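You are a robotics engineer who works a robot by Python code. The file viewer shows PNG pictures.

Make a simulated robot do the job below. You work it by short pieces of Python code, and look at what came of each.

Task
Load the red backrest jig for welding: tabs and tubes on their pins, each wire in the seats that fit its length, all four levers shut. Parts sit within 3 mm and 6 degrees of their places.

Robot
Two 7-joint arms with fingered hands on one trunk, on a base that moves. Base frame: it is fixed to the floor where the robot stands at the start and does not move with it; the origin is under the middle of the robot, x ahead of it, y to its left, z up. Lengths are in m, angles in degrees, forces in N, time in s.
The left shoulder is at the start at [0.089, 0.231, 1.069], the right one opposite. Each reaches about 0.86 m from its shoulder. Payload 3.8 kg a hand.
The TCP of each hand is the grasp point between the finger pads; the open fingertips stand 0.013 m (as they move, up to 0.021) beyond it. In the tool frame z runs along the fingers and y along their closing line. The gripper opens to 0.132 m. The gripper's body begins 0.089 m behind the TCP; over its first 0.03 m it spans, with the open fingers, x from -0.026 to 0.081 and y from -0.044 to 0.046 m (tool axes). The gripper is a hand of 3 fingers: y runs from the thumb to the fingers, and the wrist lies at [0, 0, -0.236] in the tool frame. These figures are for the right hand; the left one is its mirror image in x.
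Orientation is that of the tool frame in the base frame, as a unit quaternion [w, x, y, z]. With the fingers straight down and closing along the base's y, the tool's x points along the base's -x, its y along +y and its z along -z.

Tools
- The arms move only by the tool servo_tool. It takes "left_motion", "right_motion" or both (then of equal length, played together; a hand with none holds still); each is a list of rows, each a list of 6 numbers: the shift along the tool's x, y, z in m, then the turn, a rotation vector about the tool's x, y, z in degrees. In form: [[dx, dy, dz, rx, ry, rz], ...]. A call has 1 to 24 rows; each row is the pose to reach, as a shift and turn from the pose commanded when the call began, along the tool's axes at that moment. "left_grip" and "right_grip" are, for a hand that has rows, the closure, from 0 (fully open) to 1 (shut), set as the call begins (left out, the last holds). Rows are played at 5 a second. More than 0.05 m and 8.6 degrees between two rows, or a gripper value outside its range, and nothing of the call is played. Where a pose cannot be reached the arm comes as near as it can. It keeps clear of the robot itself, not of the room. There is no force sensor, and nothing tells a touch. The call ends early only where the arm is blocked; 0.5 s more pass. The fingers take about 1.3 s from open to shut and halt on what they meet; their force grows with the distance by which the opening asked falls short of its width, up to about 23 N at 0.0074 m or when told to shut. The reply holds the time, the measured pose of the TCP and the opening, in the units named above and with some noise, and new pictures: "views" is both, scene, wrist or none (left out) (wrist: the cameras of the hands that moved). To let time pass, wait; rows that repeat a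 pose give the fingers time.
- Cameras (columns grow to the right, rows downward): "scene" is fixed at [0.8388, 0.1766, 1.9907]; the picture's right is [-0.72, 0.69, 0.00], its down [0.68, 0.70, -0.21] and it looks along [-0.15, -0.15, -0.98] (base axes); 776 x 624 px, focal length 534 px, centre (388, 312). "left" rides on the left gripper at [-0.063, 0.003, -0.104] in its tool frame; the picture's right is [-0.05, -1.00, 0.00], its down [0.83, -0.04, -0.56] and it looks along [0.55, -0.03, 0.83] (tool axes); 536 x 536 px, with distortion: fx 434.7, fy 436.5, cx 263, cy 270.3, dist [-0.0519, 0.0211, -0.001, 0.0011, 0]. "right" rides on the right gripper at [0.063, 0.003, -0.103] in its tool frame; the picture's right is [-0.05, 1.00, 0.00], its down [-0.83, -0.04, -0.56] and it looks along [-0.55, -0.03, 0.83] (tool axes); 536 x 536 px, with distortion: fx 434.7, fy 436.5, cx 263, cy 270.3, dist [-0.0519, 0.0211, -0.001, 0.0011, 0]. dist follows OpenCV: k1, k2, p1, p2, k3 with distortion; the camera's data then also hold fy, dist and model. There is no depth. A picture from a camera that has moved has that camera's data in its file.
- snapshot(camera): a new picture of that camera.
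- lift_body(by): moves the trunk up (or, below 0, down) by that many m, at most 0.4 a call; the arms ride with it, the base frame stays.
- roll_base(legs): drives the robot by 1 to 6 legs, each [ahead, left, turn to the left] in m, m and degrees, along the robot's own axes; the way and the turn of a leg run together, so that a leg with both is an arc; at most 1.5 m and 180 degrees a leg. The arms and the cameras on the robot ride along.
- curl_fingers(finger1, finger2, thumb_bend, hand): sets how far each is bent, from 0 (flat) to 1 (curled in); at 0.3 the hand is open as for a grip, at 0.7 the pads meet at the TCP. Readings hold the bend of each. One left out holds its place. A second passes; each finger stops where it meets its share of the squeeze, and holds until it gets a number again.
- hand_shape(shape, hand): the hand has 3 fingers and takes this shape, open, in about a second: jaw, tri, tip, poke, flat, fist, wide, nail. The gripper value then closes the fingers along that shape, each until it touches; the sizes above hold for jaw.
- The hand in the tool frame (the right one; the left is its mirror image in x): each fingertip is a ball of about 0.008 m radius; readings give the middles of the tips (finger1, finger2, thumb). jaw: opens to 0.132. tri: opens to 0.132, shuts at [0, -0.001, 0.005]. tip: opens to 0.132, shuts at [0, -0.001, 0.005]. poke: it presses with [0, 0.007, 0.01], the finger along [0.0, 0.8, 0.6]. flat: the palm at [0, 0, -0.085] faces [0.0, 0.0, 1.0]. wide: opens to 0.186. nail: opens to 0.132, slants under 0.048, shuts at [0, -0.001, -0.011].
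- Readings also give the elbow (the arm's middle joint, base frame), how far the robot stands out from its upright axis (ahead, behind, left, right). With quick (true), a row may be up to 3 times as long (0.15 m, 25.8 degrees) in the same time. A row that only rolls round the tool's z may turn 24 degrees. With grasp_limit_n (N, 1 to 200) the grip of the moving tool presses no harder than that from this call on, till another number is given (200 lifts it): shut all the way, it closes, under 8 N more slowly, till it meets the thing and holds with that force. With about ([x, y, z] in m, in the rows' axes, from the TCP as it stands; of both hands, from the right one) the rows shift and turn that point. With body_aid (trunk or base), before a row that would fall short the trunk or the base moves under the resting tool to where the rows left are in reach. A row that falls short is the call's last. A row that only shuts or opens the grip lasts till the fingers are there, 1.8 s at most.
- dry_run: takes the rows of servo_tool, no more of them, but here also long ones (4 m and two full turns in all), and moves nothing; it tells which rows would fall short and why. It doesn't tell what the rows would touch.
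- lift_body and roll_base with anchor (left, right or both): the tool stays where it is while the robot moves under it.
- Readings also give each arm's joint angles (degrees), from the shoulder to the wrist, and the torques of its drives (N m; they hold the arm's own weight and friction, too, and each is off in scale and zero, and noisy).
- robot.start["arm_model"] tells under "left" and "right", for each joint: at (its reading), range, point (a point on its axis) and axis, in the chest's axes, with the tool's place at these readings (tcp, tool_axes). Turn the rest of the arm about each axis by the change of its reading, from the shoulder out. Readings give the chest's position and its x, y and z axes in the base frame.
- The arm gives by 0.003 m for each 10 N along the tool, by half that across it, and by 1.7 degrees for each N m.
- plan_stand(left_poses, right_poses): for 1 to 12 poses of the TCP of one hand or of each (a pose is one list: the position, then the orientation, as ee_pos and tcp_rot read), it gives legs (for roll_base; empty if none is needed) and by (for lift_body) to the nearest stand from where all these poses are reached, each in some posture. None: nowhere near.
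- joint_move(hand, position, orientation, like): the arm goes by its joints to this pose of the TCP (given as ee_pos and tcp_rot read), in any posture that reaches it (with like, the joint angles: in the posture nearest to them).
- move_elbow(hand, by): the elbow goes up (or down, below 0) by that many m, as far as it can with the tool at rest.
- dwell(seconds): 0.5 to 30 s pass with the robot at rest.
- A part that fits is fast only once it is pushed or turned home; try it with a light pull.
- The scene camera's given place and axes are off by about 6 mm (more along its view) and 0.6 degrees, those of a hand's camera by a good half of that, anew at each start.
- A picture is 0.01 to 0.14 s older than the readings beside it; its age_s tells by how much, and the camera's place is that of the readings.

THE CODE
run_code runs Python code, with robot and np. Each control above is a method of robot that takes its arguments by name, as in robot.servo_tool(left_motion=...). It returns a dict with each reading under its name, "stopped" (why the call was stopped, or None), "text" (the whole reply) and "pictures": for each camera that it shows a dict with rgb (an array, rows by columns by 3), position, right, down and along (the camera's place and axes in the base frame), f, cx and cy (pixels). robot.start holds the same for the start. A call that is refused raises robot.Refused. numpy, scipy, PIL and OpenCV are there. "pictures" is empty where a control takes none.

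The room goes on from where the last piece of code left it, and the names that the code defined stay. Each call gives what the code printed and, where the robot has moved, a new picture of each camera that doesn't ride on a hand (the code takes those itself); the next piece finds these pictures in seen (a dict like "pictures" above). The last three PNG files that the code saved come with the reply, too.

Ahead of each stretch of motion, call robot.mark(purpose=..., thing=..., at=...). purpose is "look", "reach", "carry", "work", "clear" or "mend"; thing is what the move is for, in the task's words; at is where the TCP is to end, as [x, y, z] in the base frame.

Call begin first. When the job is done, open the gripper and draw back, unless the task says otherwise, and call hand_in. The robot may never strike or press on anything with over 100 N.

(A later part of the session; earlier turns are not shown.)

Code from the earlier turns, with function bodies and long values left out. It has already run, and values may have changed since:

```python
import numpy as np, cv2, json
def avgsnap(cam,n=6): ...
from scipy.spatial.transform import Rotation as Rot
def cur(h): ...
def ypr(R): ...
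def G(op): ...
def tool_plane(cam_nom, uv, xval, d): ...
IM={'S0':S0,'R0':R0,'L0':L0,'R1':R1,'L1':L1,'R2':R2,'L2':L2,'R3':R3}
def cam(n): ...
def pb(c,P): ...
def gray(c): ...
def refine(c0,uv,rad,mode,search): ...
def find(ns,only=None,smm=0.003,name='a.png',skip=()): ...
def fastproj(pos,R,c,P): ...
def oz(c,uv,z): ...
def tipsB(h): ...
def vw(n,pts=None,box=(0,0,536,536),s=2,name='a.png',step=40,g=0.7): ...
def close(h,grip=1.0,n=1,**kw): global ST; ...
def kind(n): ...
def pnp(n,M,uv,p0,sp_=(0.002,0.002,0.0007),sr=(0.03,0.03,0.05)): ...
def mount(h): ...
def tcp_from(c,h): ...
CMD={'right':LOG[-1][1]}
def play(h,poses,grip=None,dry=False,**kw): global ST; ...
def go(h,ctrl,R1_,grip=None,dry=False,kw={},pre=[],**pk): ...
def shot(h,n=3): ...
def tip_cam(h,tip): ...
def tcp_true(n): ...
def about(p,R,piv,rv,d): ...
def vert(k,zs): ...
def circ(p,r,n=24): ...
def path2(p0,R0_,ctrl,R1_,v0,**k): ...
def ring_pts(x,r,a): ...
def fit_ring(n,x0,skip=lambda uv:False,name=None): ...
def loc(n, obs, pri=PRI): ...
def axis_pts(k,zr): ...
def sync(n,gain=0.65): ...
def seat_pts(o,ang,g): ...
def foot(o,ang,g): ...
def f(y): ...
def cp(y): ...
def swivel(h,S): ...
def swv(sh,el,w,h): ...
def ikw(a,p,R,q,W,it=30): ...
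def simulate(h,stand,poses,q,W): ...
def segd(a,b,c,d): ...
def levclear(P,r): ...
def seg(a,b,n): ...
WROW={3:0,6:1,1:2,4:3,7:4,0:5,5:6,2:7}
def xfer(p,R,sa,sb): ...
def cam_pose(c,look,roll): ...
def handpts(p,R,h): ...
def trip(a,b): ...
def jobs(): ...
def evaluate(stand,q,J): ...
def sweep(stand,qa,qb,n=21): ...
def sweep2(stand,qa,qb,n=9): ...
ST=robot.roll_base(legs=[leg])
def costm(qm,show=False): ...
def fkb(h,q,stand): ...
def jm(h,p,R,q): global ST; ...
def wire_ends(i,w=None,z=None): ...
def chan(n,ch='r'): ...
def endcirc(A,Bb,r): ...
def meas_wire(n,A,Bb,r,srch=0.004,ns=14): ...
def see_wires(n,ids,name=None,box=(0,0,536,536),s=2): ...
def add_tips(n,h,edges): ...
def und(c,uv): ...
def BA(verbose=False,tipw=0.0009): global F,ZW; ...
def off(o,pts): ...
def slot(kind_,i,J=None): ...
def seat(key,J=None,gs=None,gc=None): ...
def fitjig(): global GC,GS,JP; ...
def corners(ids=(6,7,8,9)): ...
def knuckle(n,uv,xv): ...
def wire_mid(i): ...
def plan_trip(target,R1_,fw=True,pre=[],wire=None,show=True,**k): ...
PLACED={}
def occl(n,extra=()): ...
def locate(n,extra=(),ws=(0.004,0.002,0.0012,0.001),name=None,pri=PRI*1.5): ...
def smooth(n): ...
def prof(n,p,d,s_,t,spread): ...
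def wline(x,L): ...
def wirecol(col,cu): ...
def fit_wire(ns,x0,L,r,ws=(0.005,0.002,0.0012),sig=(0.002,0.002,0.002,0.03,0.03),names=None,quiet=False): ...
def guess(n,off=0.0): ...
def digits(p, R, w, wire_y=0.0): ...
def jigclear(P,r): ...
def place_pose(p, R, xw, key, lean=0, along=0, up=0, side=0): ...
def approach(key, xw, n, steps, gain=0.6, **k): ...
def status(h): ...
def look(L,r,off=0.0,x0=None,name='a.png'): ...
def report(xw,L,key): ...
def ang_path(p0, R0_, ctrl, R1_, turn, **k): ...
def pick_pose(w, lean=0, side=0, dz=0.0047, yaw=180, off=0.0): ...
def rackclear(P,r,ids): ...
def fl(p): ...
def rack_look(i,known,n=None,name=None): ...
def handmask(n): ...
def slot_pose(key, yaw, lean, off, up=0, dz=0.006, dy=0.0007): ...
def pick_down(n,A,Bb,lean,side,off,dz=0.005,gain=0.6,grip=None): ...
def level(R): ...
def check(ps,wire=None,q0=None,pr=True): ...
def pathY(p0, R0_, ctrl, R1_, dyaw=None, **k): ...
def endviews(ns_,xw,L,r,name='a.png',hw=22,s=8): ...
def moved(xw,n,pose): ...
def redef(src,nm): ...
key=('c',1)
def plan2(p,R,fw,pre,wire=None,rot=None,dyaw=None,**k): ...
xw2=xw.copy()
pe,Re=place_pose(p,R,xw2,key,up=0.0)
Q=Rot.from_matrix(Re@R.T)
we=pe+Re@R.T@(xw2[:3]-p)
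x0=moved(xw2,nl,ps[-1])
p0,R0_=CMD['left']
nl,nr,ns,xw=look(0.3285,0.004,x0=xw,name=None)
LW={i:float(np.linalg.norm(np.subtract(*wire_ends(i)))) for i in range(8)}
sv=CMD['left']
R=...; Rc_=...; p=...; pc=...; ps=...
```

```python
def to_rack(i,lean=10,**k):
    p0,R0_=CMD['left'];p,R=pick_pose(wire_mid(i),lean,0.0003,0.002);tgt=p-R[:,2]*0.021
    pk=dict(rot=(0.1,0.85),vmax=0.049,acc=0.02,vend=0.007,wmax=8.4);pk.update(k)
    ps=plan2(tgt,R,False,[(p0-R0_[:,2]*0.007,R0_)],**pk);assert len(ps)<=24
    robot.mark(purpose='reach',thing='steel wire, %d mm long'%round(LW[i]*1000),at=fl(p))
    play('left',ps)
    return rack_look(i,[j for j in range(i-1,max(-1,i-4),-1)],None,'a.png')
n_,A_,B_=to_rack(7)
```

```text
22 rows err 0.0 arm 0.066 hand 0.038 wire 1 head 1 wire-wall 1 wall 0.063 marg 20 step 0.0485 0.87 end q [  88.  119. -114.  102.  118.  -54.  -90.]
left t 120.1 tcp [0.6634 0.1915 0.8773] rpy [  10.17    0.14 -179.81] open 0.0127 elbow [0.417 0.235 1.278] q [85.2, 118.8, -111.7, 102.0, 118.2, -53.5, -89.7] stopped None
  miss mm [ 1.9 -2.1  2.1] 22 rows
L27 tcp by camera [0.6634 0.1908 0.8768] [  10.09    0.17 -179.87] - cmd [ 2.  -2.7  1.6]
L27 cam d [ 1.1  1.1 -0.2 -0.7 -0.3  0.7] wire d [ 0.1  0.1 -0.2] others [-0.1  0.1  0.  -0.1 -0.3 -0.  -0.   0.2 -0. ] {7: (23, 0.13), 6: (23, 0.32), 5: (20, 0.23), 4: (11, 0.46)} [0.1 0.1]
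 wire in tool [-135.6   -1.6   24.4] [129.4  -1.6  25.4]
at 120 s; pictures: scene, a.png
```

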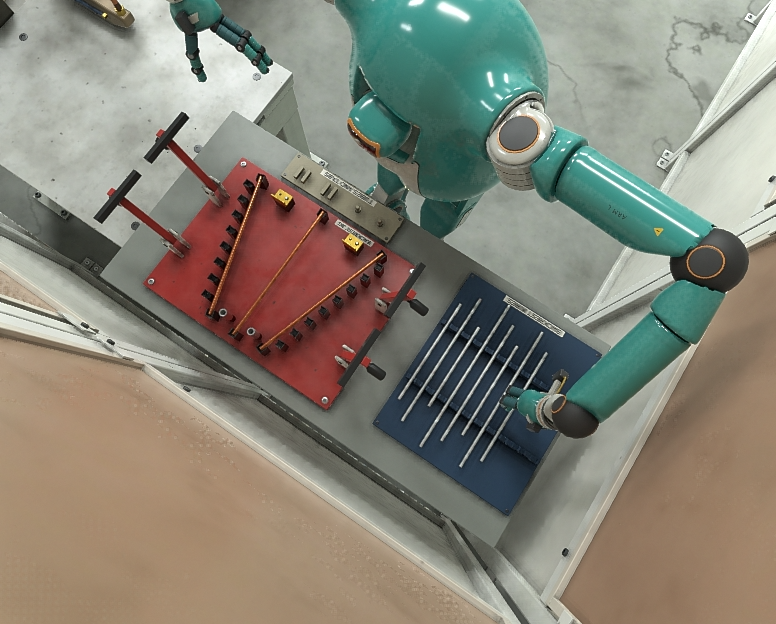

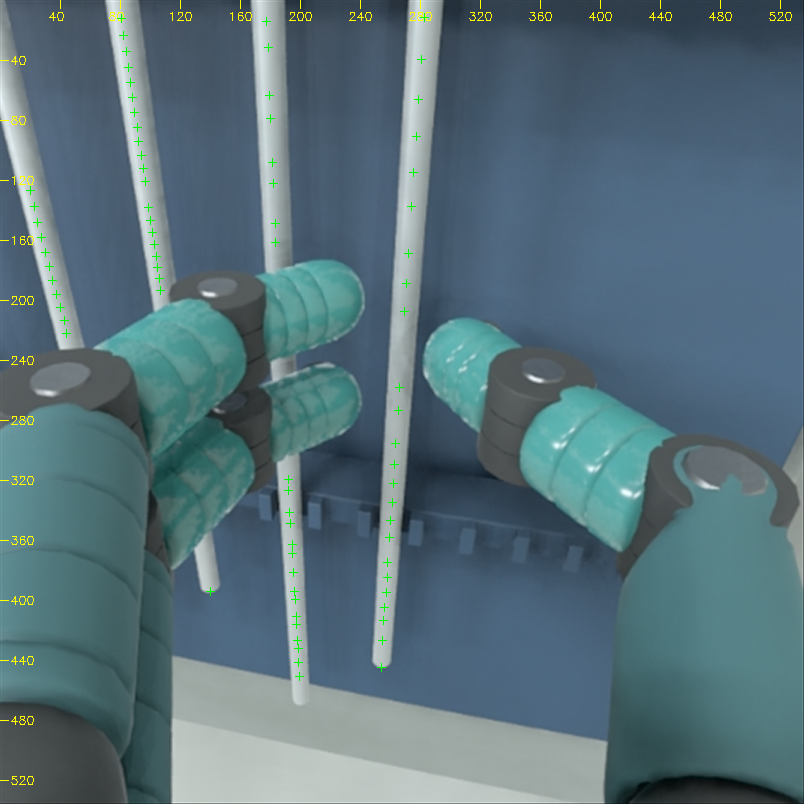

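```python
pick_down(n_,A_,B_,10,0.0002,0.0,dz=0.002)
n_,A_,B_=rack_look(7,[6,5,4],None,'a.png')
```

```text
lag [ 2.8 -1.4  2.1] move [ -3.   -2.3 -22.8] [ 0.08  0.23 -0.05]
left t 121.2 tcp [0.6601 0.1901 0.8539] rpy [  10.06    0.15 -179.81] open 0.0127 elbow [0.429 0.237 1.274] q [83.3, 116.7, -114.0, 102.0, 118.8, -48.9, -90.3] stopped None
  miss mm [-1.1  0.3 -0.6] 4 rows
L28 tcp by camera [0.6593 0.1892 0.8535] [  10.09    0.04 -179.88] - cmd [-1.9 -0.6 -1. ]
L28 cam d [ 0.6  1.7 -0.3 -0.9 -0.5  1.2] wire d [ 0.   0.  -0.4] others [-0.2  0.2  0.  -0.  -0.  -0.   0.   0.   0. ] {7: (21, 0.1), 6: (24, 0.42), 5: (18, 0.61)} [0.1 0. ]
 wire in tool [-132.1    0.4    2. ] [132.9   0.4   2.4]
at 121 s; pictures: scene, a.png
```

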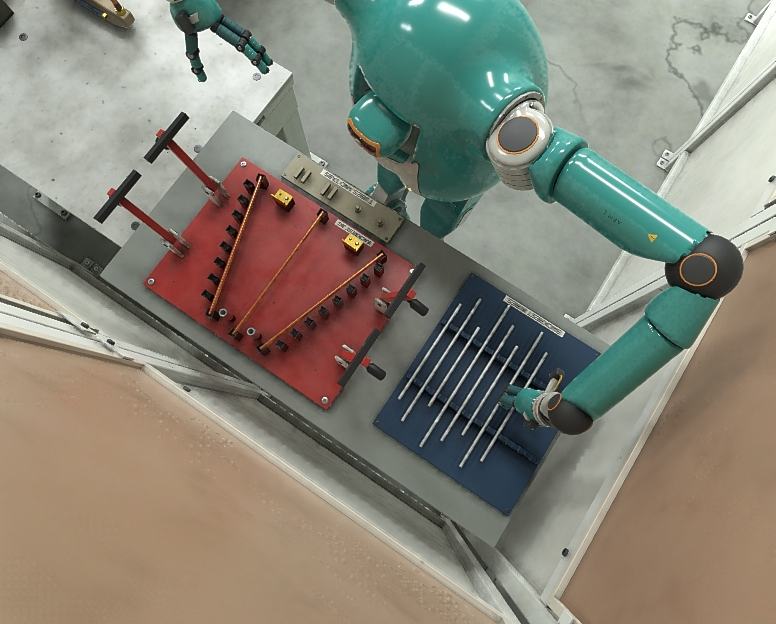

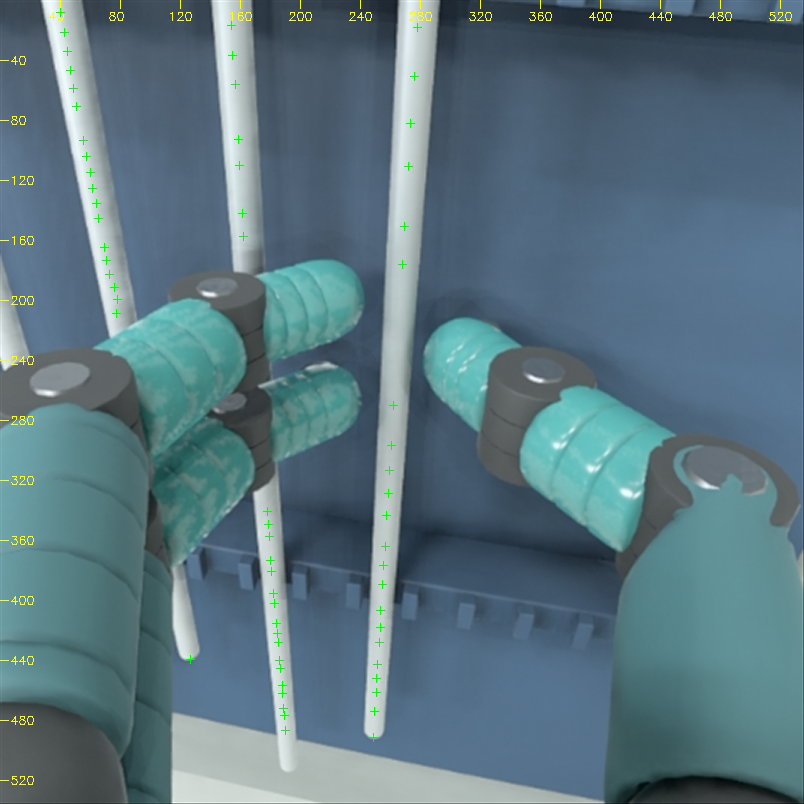

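```python
close('left',1.0,2,grasp_limit_n=10)
print(ST['left_bend'])
n_,A_,B_=rack_look(7,[6,5,4],None,None)
vw(n_,box=(100,100,420,536),s=2.4,name='b.png')
```

```text
left t 122.5 tcp [0.6602 0.19   0.8543] rpy [  10.06    0.15 -179.81] open 0.0033 elbow [0.422 0.237 1.272] q [83.3, 116.8, -114.0, 102.1, 118.7, -49.0, -90.2] stopped None
 tips [[-0.0124, 0.008, 0.0052], [0.0126, 0.009, 0.0046], [0.0, -0.01, 0.004]]
[0.7, 0.7, 0.69]
L29 tcp by camera [0.6594 0.1892 0.8539] [  10.09    0.08 -179.84] - cmd [-1.8 -0.7 -0.6]
L29 cam d [ 0.4  0.2 -0.2 -0.2 -0.5  0.9] wire d [-0.7 -1.5 -0. ] others [-0.4  0.2  0.   0.1  0.  -0.   0.   0.   0. ] {7: (20, 0.08), 6: (23, 0.49), 5: (20, 0.27)} []
 wire in tool [-130.5    0.8    1.4] [134.5   1.7   2.1]
at 123 s; pictures: scene, b.png
```

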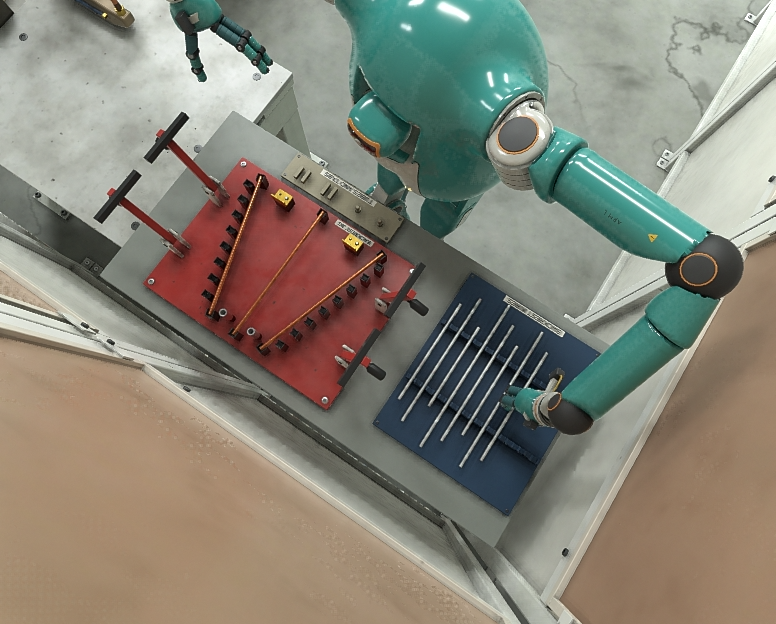

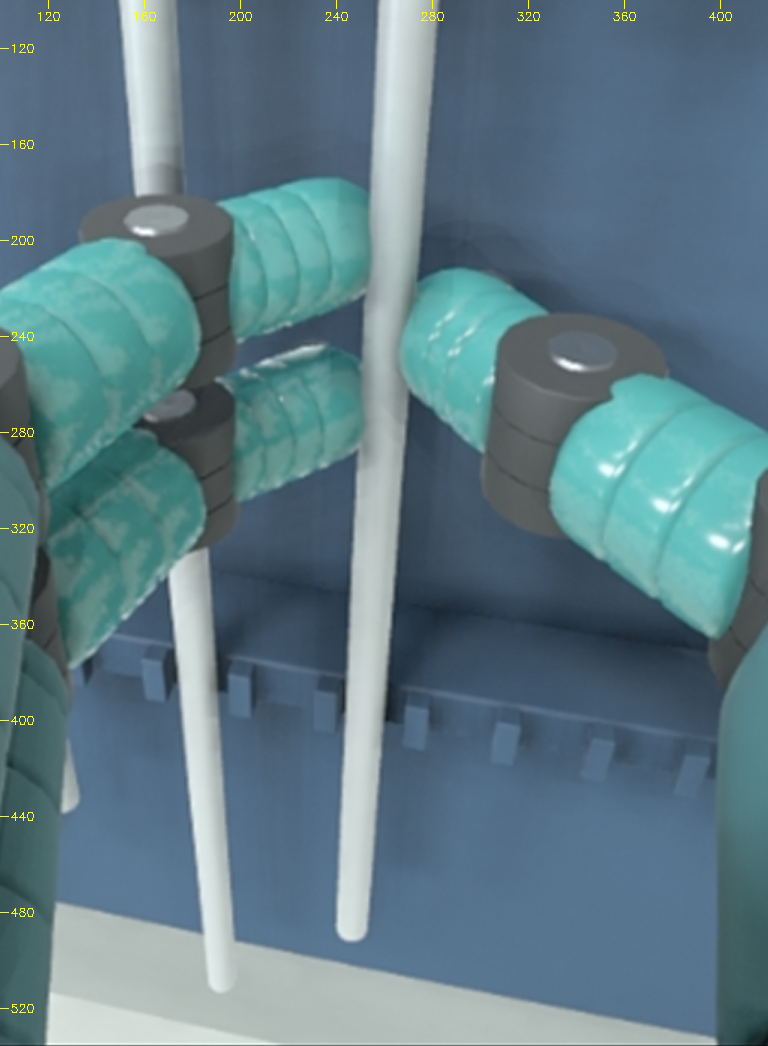

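```python
def to_jig(i,up=0.019,side=0.0,**k):
    global key,nl,nr,ns,xw
    key=('s',WROW[i]);p0,R0_=CMD['left'];p,R=slot_pose(key,270,-7,0,up,dz=0.002,dy=0.001);p=p+[side,0,0]
    pk=dict(rot=(0.28,0.85),vmax=0.049,acc=0.02,vend=0.006,wmax=8.4);pk.update(k)
    ps=plan2(p,R,True,[(p0+[0,0,0.007],R0_)],(0,LW[i]),**pk);assert len(ps)<=24 and 0.001<ST['left_opening']<0.006
    robot.mark(purpose='carry',thing='steel wire, %d mm long, to its seats'%round(LW[i]*1000),at=fl(p-[side,0,up-0.006]))
    play('left',ps);print(ST['left_fingertips'])
    return looks(i)
def looks(i,x0=None,name='a.png'):
    global nl,nr,ns,xw
    if x0 is None:
        nl=shot('left');p,R=IM[nl]['tc'];d=R[:,0];x0=np.r_[p+R@[0,0.001,0.002],np.arctan2(d[1],d[0]),np.arcsin(d[2])]
    nl,nr,ns,xw=look(LW[i],0.003,x0=x0,name=name);report(xw,LW[i],key);endviews([nl,nr,ns],xw,LW[i],0.003,'b.png')
to_jig(7)
```

```text
24 rows err 0.0003 arm 0.072 hand 0.036 wire 0.039 head 0.159 wire-wall 0.171 wall 0.064 marg 17 step 0.0469 8.05 end q [101.  36. -90.  83. 104. -76.  80.]
left t 127.8 tcp [ 0.716  -0.3824  0.8993] rpy [ -7.     0.1  -90.22] open 0.003 elbow [ 0.676 -0.105  1.215] q [102.6, 35.9, -92.4, 83.5, 106.1, -74.2, 79.8] stopped None
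  miss mm [-2.8  0.3  0.7] 24 rows
[[-0.0124, 0.008, 0.0052], [0.0126, 0.009, 0.0046], [-0.0004, -0.0087, 0.0036]]
L30 tcp by camera [ 0.7152 -0.3826  0.8997] [ -7.03   0.1  -90.33] - cmd [-3.6  0.2  1.1]
L31 tcp by camera [ 0.7152 -0.3826  0.8997] [ -7.03   0.1  -90.33] - cmd [-3.6  0.2  1.1]
locate L31 35 edges rms 0.24 d [ 0.7  1.3  2.1  0.2 -0.5 -1.2] sd [0.5 0.5 0.7 1.9 1.9 1.9] bias 0.05
locate R38 130 edges rms 0.24 d [-2.6 -0.2 -1.8  0.5  2.3  1. ] sd [0.7 0.6 0.6 1.2 1.4 1.1] bias 0.18
wire [ 0.7158 -0.38    0.8984] yaw 90.07 pitch -2.82 dL -0.1 sd [0.1 0.7 0.3] [0.06 0.18] {'L31': (41, 0.01, 0.16), 'R38': (27, 0.03, 0.26)} [('L31', 1, 0.1), ('R38', 0, 0.1), ('R38', 1, -0.4)] dw 0.05
in tool [-131.9    1.5   -6.6] [132.8   1.5   6.9]
('s', 4) along 2.8 side [3.7, 3.9] up [27.4, 14.4] mm; end gap 2.5
at 128 s; pictures: scene, a.png, b.png
```

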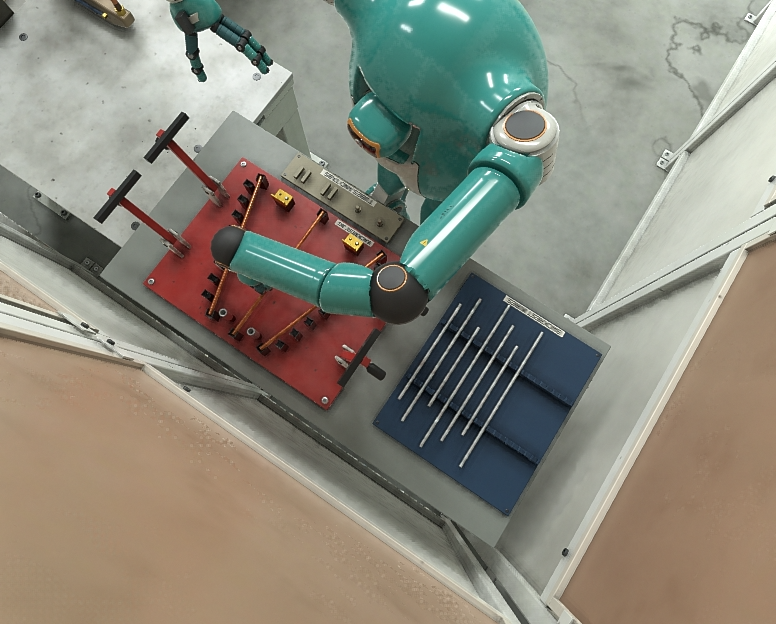

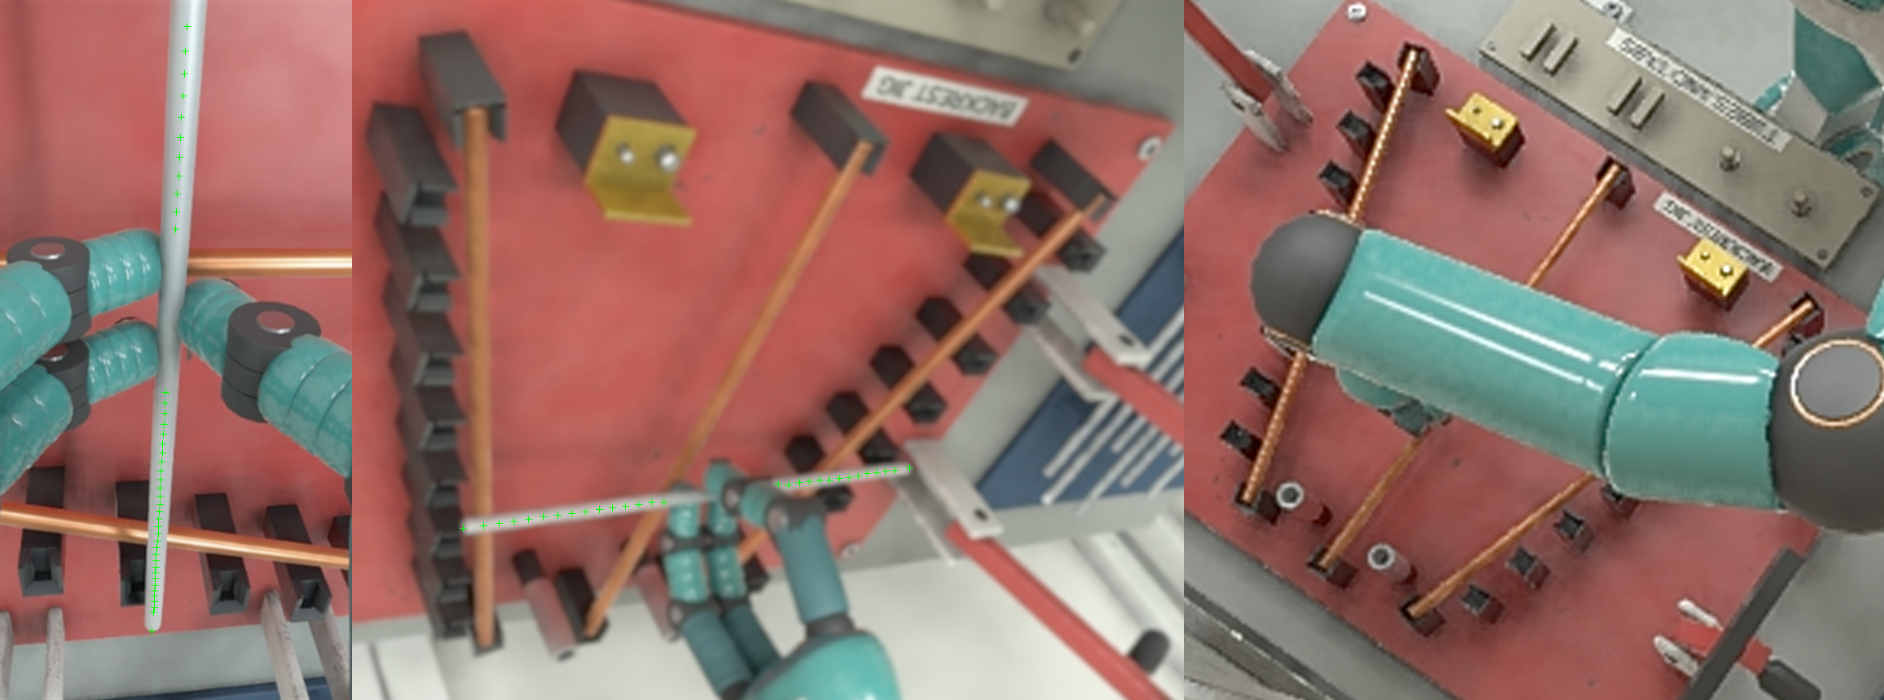

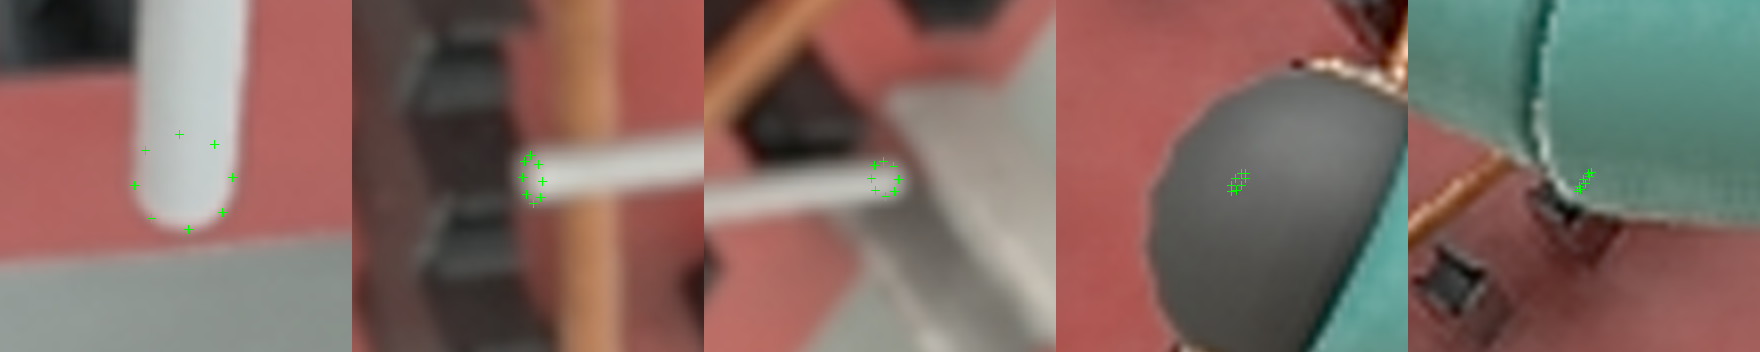

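```python
def lower(i,up=0.008,gain=0.6,**k):
    ps=approach(key,xw,nl,[(0.7,0.018),(1,0.013),(1,up+0.001),(1,up)],gain=gain,**k)
    print([jigclear(*digits(p_,R_,0.001)) for p_,R_ in ps])
    x0=moved(xw,nl,ps[-1]);play('left',ps);print(ST['left_fingertips']);looks(i,x0)
lower(7)
```

```text
lag [-4.5  2.4  0.1] [ 0.1  -0.03 -0.29] move [  3.8  -2.8 -20.9] [ 2.82  0.   -0.04]
[(10.3, ('c', 1)), (5.5, ('c', 1)), (1.5, ('c', 1)), (0.5, ('c', 1))]
left t 128.9 tcp [ 0.7166 -0.3849  0.8855] rpy [ -6.78   2.93 -90.23] open 0.0038 elbow [ 0.674 -0.124  1.21 ] q [102.3, 32.4, -93.5, 79.5, 105.7, -76.1, 79.5] stopped None
  miss mm [-1.5 -1.7 -0.3] 4 rows
[[-0.013, 0.007, 0.0048], [0.0126, 0.009, 0.0046], [-0.0004, -0.0087, 0.0036]]
L32 tcp by camera [ 0.7178 -0.3851  0.8862] [ -6.81   2.91 -90.24] - cmd [-0.2 -1.9  0.4]
locate L32 39 edges rms 0.23 d [ 1.1  0.8  1.  -0.5  0.3  0.4] sd [0.5 0.5 0.6 1.9 1.8 1.6] bias -0.05
locate R39 126 edges rms 0.18 d [-2.4 -0.2 -1.7  0.5  2.   0.9] sd [0.7 0.6 0.6 1.2 1.4 1.1] bias 0.2
wire [ 0.718  -0.3835  0.8862] yaw 89.54 pitch -2.38 dL 0.2 sd [0.1 0.7 0.3] [0.06 0.18] {'L32': (41, -0.0, 0.13), 'R39': (26, 0.1, 0.23)} [('L32', 1, 0.1), ('R39', 0, -0.1), ('R39', 1, -0.6)] dw 0.02
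in tool [-131.6   -0.5  -12.4] [132.3   3.3  11.8]
('s', 4) along -0.7 side [2.6, 0.4] up [14.3, 3.2] mm; end gap 2.5
at 129 s; pictures: scene, a.png, b.png
```

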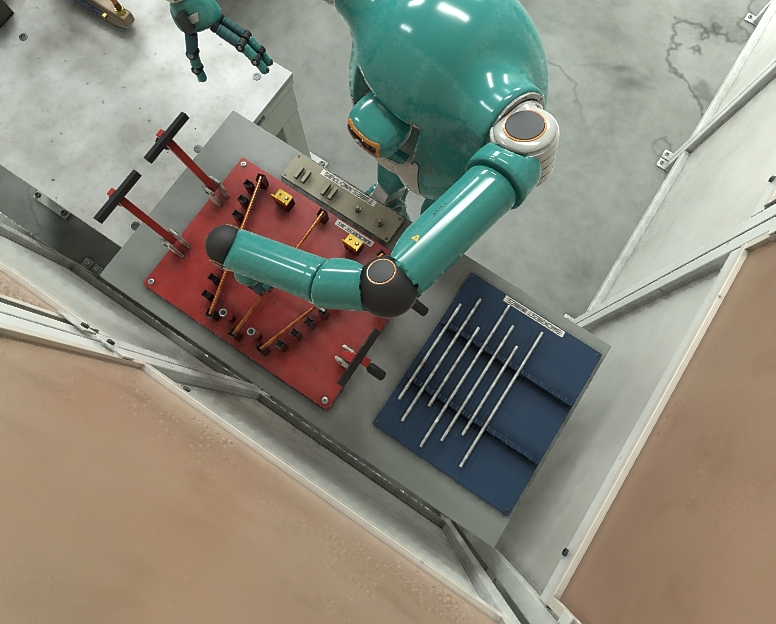

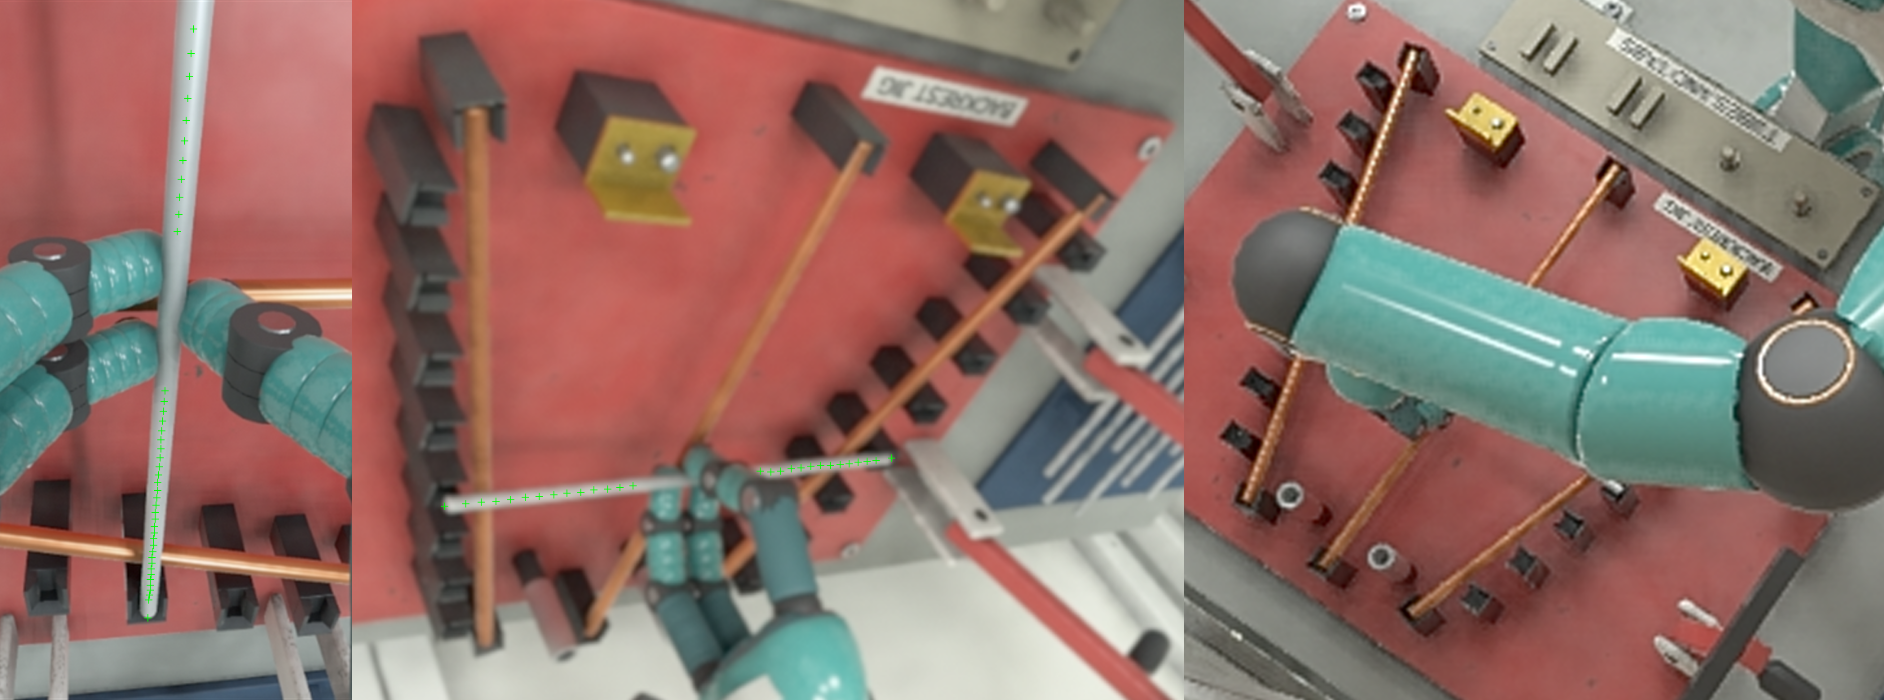

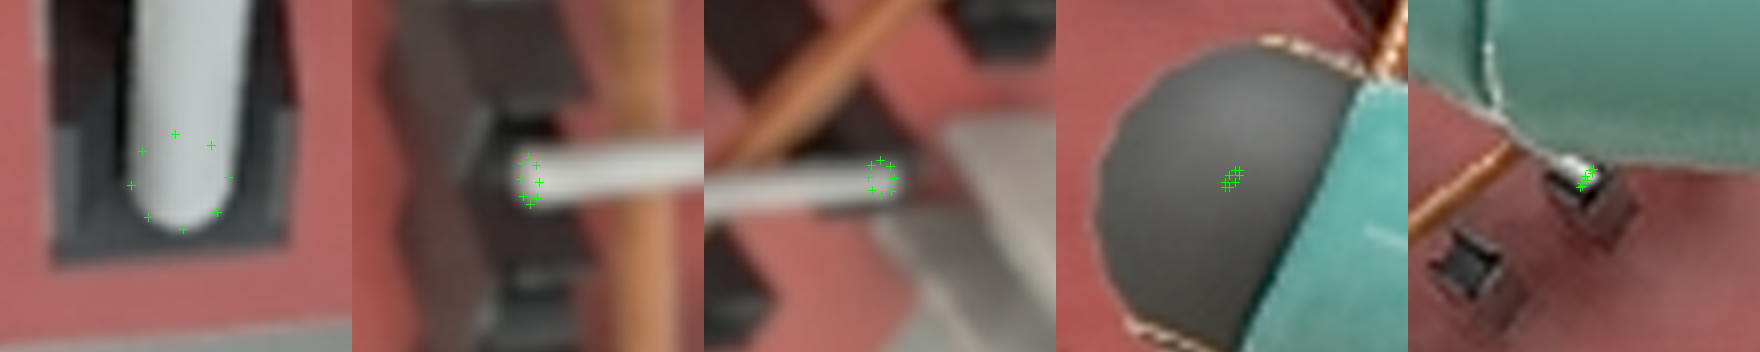

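```python
ps=approach(key,xw,nl,[(1,0.0083),(1,0.008)],gain=0.4)
x0=moved(xw,nl,ps[-1]);play('left',ps);print(ST['left_fingertips']);looks(7,x0)
```

```text
lag [-1.5 -0.6  0.3] [ 0.01 -0.15  0.07] move [ 1.5  0.7 -8.7] [2.38 0.   0.48]
left t 129.5 tcp [ 0.7167 -0.3851  0.8852] rpy [ -7.01   5.27 -89.87] open 0.004 elbow [ 0.675 -0.13   1.209] q [102.7, 30.7, -93.9, 77.2, 106.2, -78.2, 79.6] stopped None
  miss mm [-1.4 -1.9 -0.1] 2 rows
[[-0.0116, 0.007, 0.0037], [0.0126, 0.009, 0.0046], [-0.0004, -0.0087, 0.0036]]
L33 tcp by camera [ 0.7174 -0.3852  0.8856] [ -6.9    5.25 -89.98] - cmd [-0.7 -2.1  0.2]
locate L33 39 edges rms 0.22 d [ 0.9  1.1  1.  -0.2  0.  -0.5] sd [0.5 0.5 0.6 1.9 1.8 1.7] bias 0.03
locate R40 127 edges rms 0.2 d [-2.6 -0.3 -2.   0.3  2.   0.6] sd [0.7 0.6 0.6 1.2 1.4 1.1] bias 0.2
wire [ 0.718  -0.383   0.8864] yaw 90.32 pitch -1.41 dL 0.2 sd [0.1 0.6 0.3] [0.06 0.17] {'L33': (41, 0.01, 0.14), 'R40': (26, 0.11, 0.22), 'S22': (1, -0.43, 0.0)} [('L33', 1, 0.2), ('R40', 0, -0.1), ('R40', 1, -0.7), ('S22', 1, -0.2)] dw -0.03
in tool [-130.7    0.3  -16.2] [132.5   2.7  14.5]
('s', 4) along -0.3 side [0.9, 2.2] up [12.1, 5.6] mm; end gap 2.5
at 130 s; pictures: scene, a.png, b.png
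```

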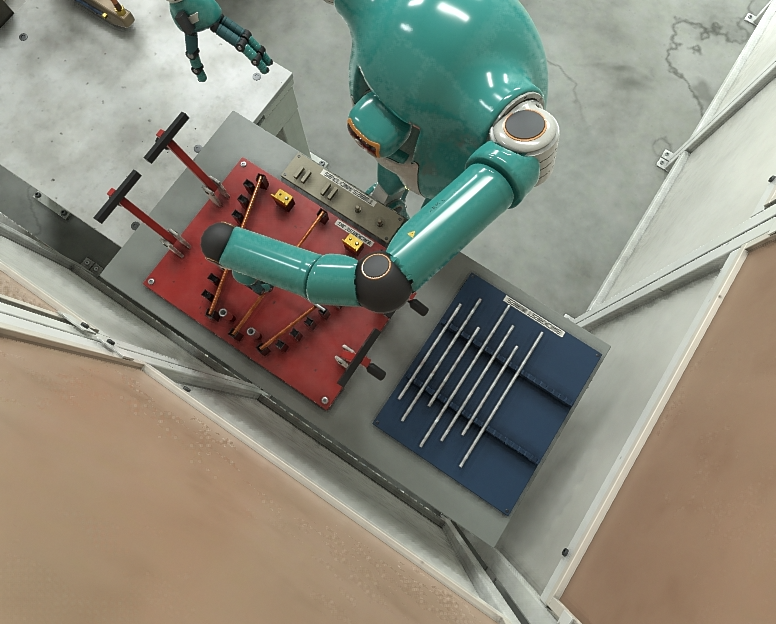

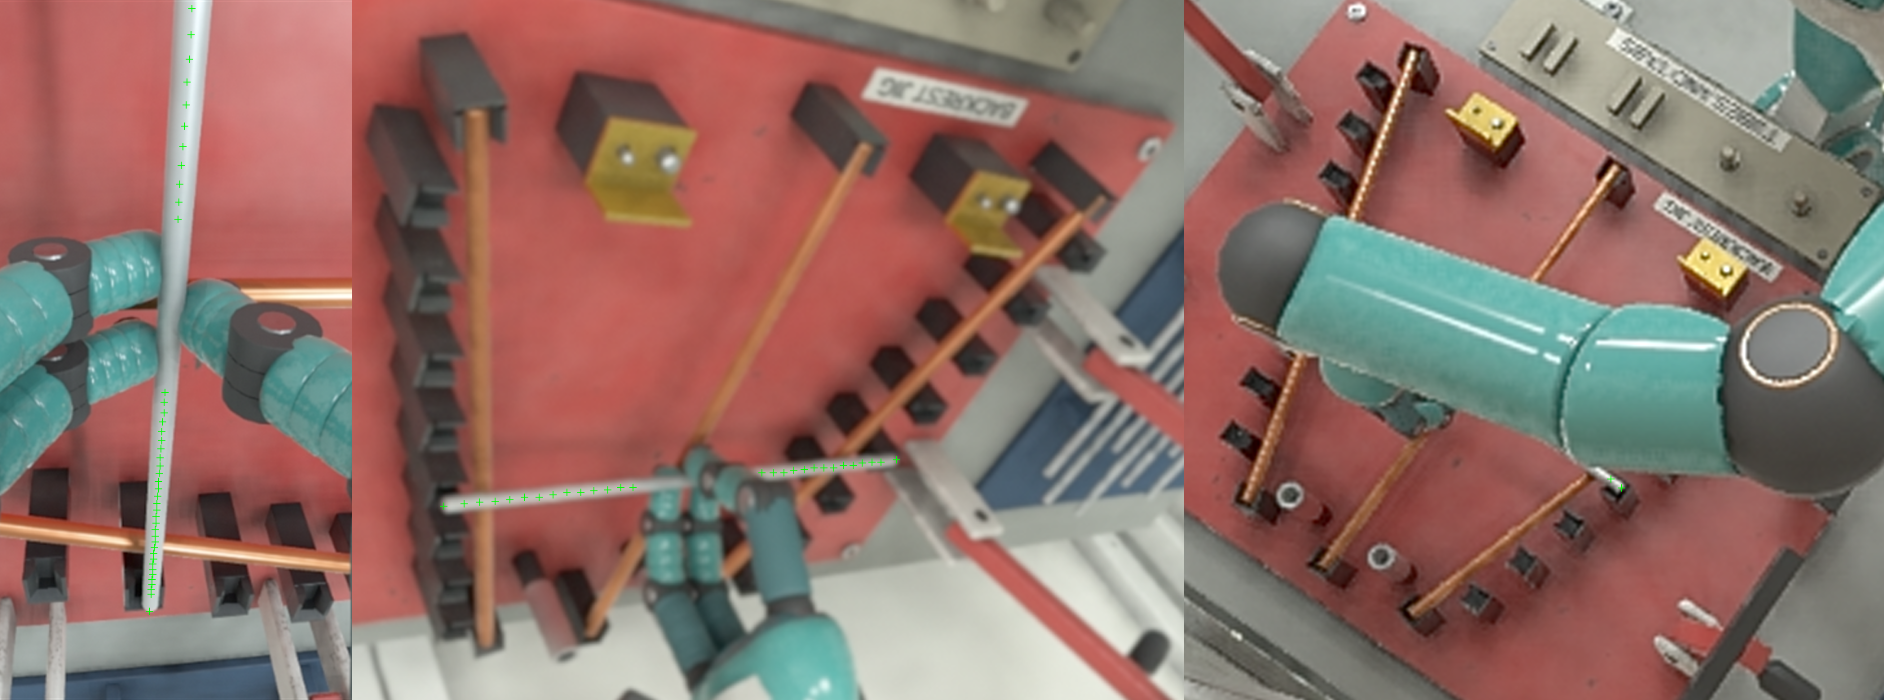

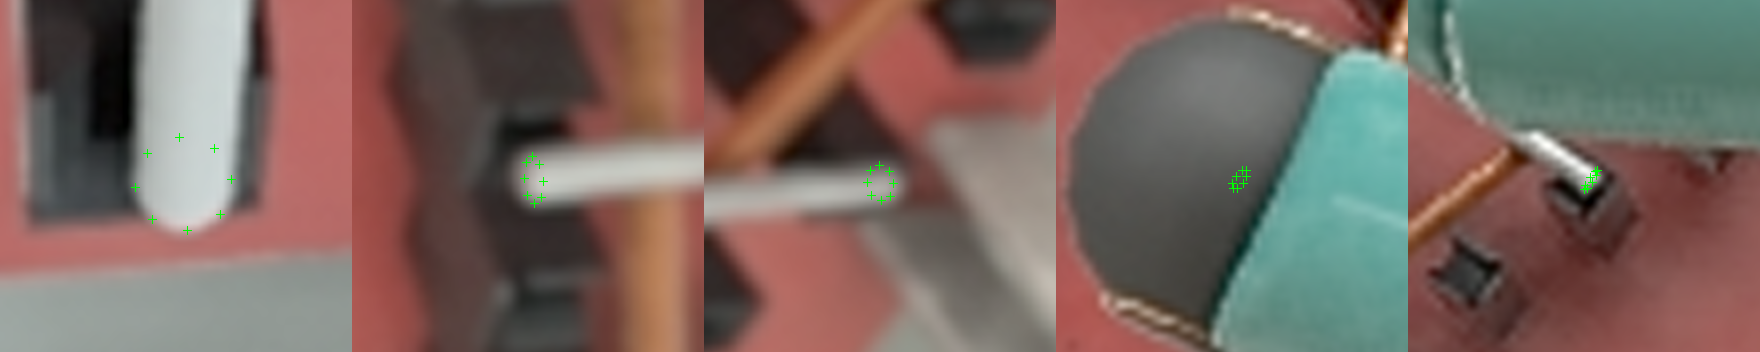

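```python
def release(i):
    p0,R0_=CMD['left']
    robot.mark(purpose='clear',thing='steel wire in its seats',at=fl(p0-R0_[:,2]*0.02))
    close('left',G(0.0125),2)
    c_,ang,h_=slot(*key);looks(i,np.r_[c_+[0,0,0.003],np.radians(ang),0])
    PLACED[key]=(*wline(np.r_[c_+[0,0,0.003],np.radians(ang),0],LW[i]),0.003)
release(7)
```

```text
left t 130.8 tcp [ 0.719  -0.3845  0.886 ] rpy [ -6.91   5.35 -89.71] open 0.0119 elbow [ 0.675 -0.13   1.209] q [102.7, 30.8, -94.0, 77.4, 106.0, -78.0, 79.7] stopped None
 tips [[-0.0117, 0.0125, 0.0038], [0.0114, 0.0123, 0.0056], [0.0003, -0.0127, 0.0034]]
L34 tcp by camera [ 0.7186 -0.3846  0.8851] [ -6.79   5.22 -89.75] - cmd [ 0.5 -1.5 -0.2]
locate L34 41 edges rms 0.25 d [ 0.8  1.3  1.2 -0.3  0.3 -0. ] sd [0.5 0.5 0.6 1.9 1.8 1.7] bias 0.06
locate R41 126 edges rms 0.2 d [-2.5 -0.3 -1.8  0.4  2.   0.6] sd [0.7 0.6 0.6 1.2 1.4 1.1] bias 0.21
wire [ 0.7195 -0.3817  0.8794] yaw 90.12 pitch -0.72 dL -0.5 sd [0.1 0.6 0.3] [0.06 0.2 ] {'L34': (43, -0.0, 0.13), 'R41': (27, 0.09, 0.32), 'S23': (1, -0.48, 0.0)} [('L34', 1, 0.3), ('R41', 0, 0.2), ('R41', 1, -0.1), ('S23', 1, -0.1)] dw 0.06
in tool [-131.1    0.6   -8.1] [132.5   4.5  19.1]
('s', 4) along 1.1 side [-0.1, 0.3] up [3.6, 0.3] mm; end gap 2.5
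at 131 s; pictures: scene, a.png, b.png
```

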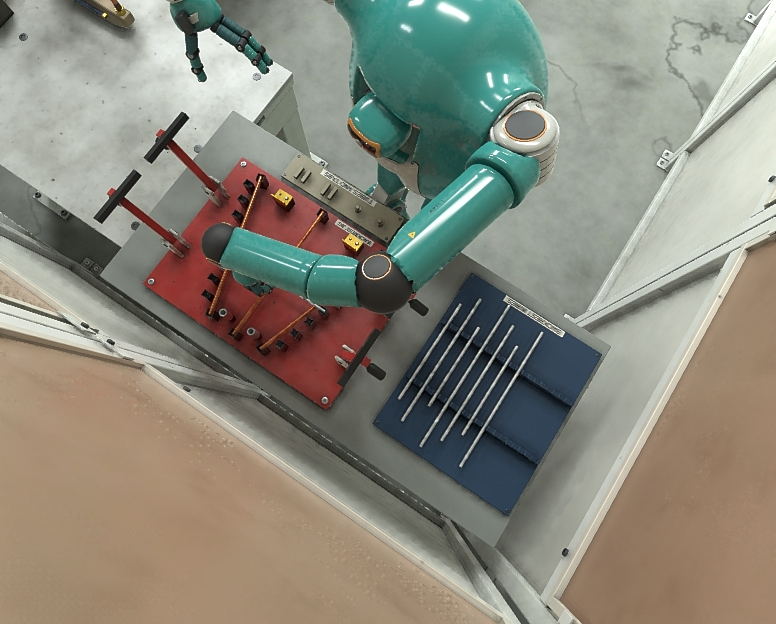

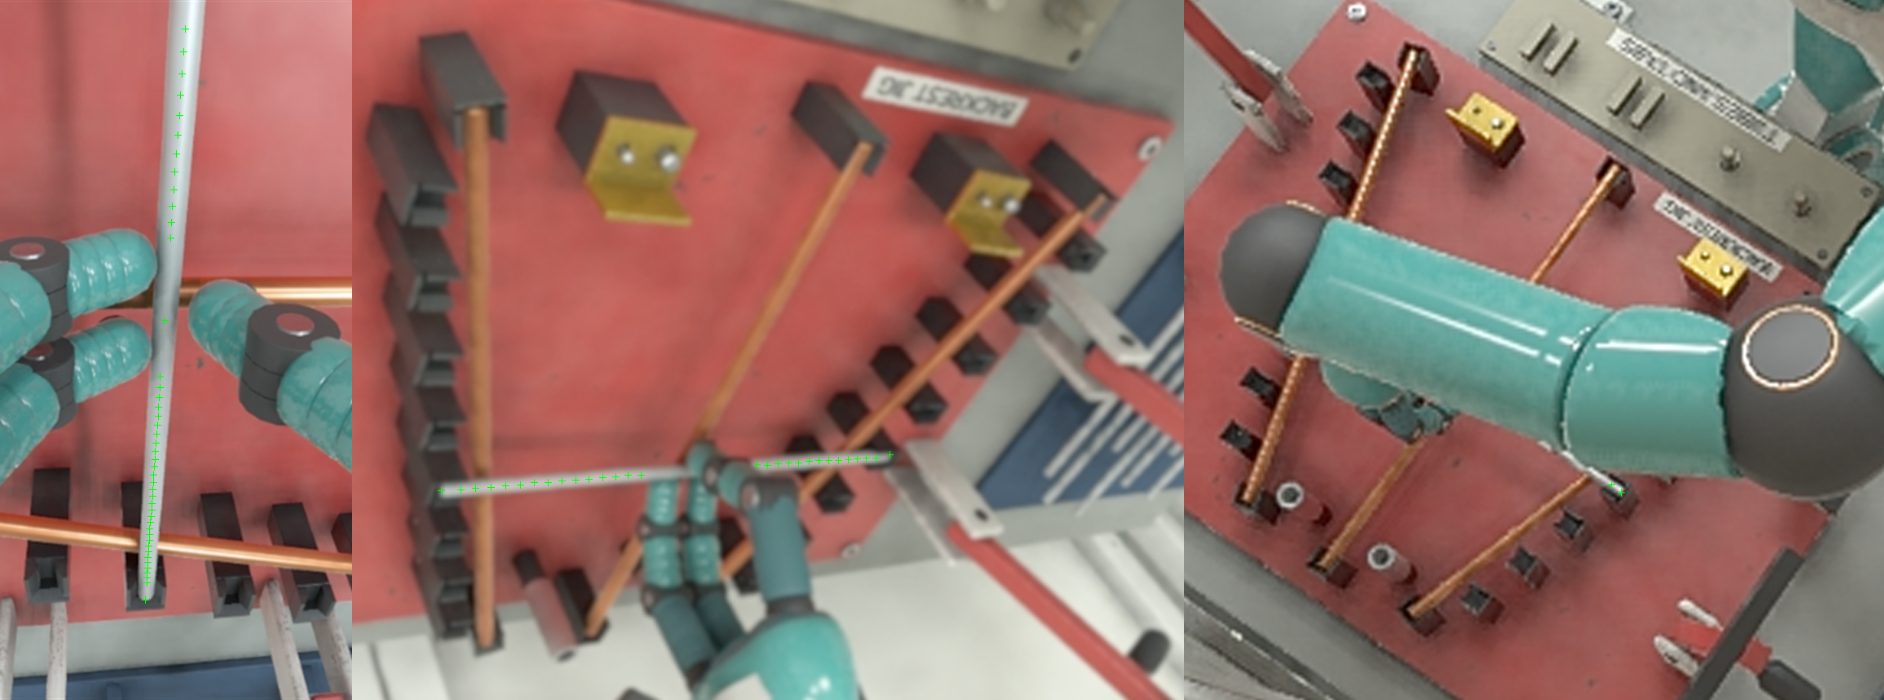

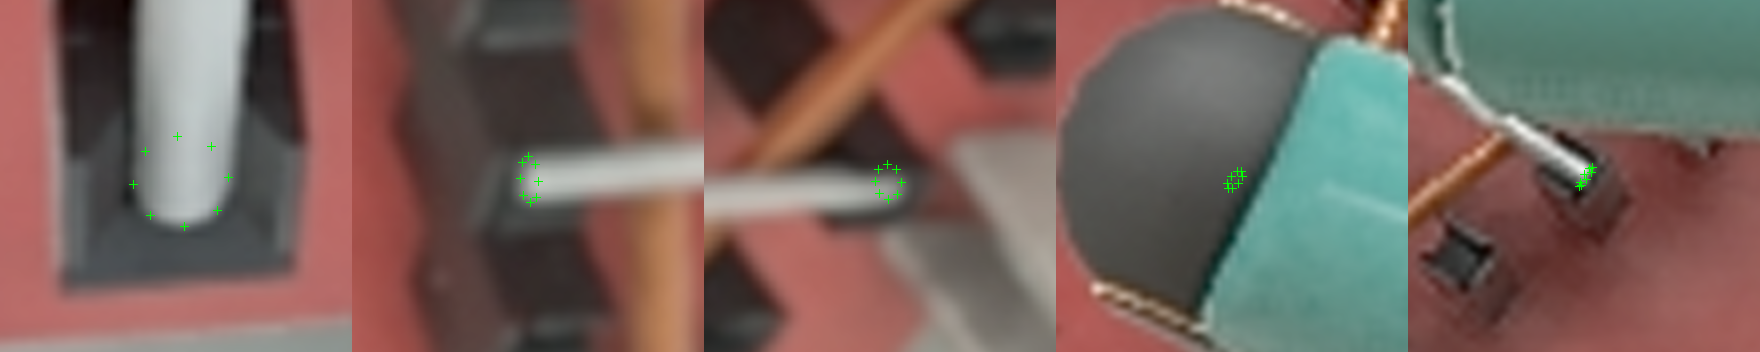

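```python
def verify(keys,name=None):
    nr='R%d'%(1+max(int(x[1:]) for x in IM if x[0]=='R'));IM[nr]=avgsnap('right',4);ns=shot('scene',4)
    locate(nr,list(PLACED.values()),ws=(0.003,0.0012))
    for k in keys:
        A,Bb,r=PLACED[k];L=np.linalg.norm(Bb-A);d=Bb-A
        x=fit_wire([nr,ns],np.r_[(A+Bb)/2,np.arctan2(d[1],d[0]),0],L,r,ws=(0.003,0.0015),sig=(0.0003,0.002,0.003,0.002,0.03) if k[0]=='s' else (0.002,0.0005,0.003,0.002,0.03),quiet=True);report(x,L,k)
    if name: vw(nr,box=(140,110,480,396),s=4,name=name,step=0)
n_,A_,B_=to_rack(6)
verify([('s',4),('c',1),('c',0),('c',2)],'b.png')
```

```text
22 rows err 0.0003 arm 0.079 hand 0.036 wire 1 head 1 wire-wall 1 wall 0.062 marg 18 step 0.0472 8.16 end q [  89.  119. -114.  107.  114.  -53.  -83.]
left t 135.6 tcp [0.6629 0.1641 0.8728] rpy [  10.14   -0.2  -179.84] open 0.012 elbow [0.416 0.237 1.276] q [85.7, 118.9, -110.7, 107.0, 114.8, -52.5, -83.5] stopped None
  miss mm [ 2.   0.3 -2.4] 22 rows
L35 tcp by camera [0.6629 0.1638 0.8752] [  10.25   -0.13 -179.9 ] - cmd [ 1.9 -0.  -0. ]
L35 cam d [ 1.  -0.8  0.4 -0.1 -0.4  1.5] wire d [ 0.   0.2 -0. ] others [-0.1 -0.  -0.  -0.3  0.2  0.1  0.   0.1 -0. ] {6: (24, 0.13), 5: (22, 0.44), 4: (20, 0.27), 3: (6, 0.62)} [ 0.  -0.1]
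 wire in tool [-167.3    0.9   22.6] [164.6   1.   21.9]
locate R42 144 edges rms 0.23 d [-2.5 -0.2 -1.7  0.6  2.1  0.8] sd [0.7 0.6 0.5 1.1 1.3 1. ] bias 0.23
('s', 4) along 0.5 side [0.6, 0.6] up [1.8, 1.2] mm; end gap 2.5
('c', 1) along -0.1 side [1.0, 0.7] up [1.6, 0.1] mm; end gap 2.0
('c', 0) along -0.2 side [-0.6, 0.1] up [0.6, 0.2] mm; end gap 1.8
('c', 2) along 1.0 side [0.1, 0.1] up [3.5, -0.4] mm; end gap 1.8
at 136 s; pictures: scene, a.png, b.png
```

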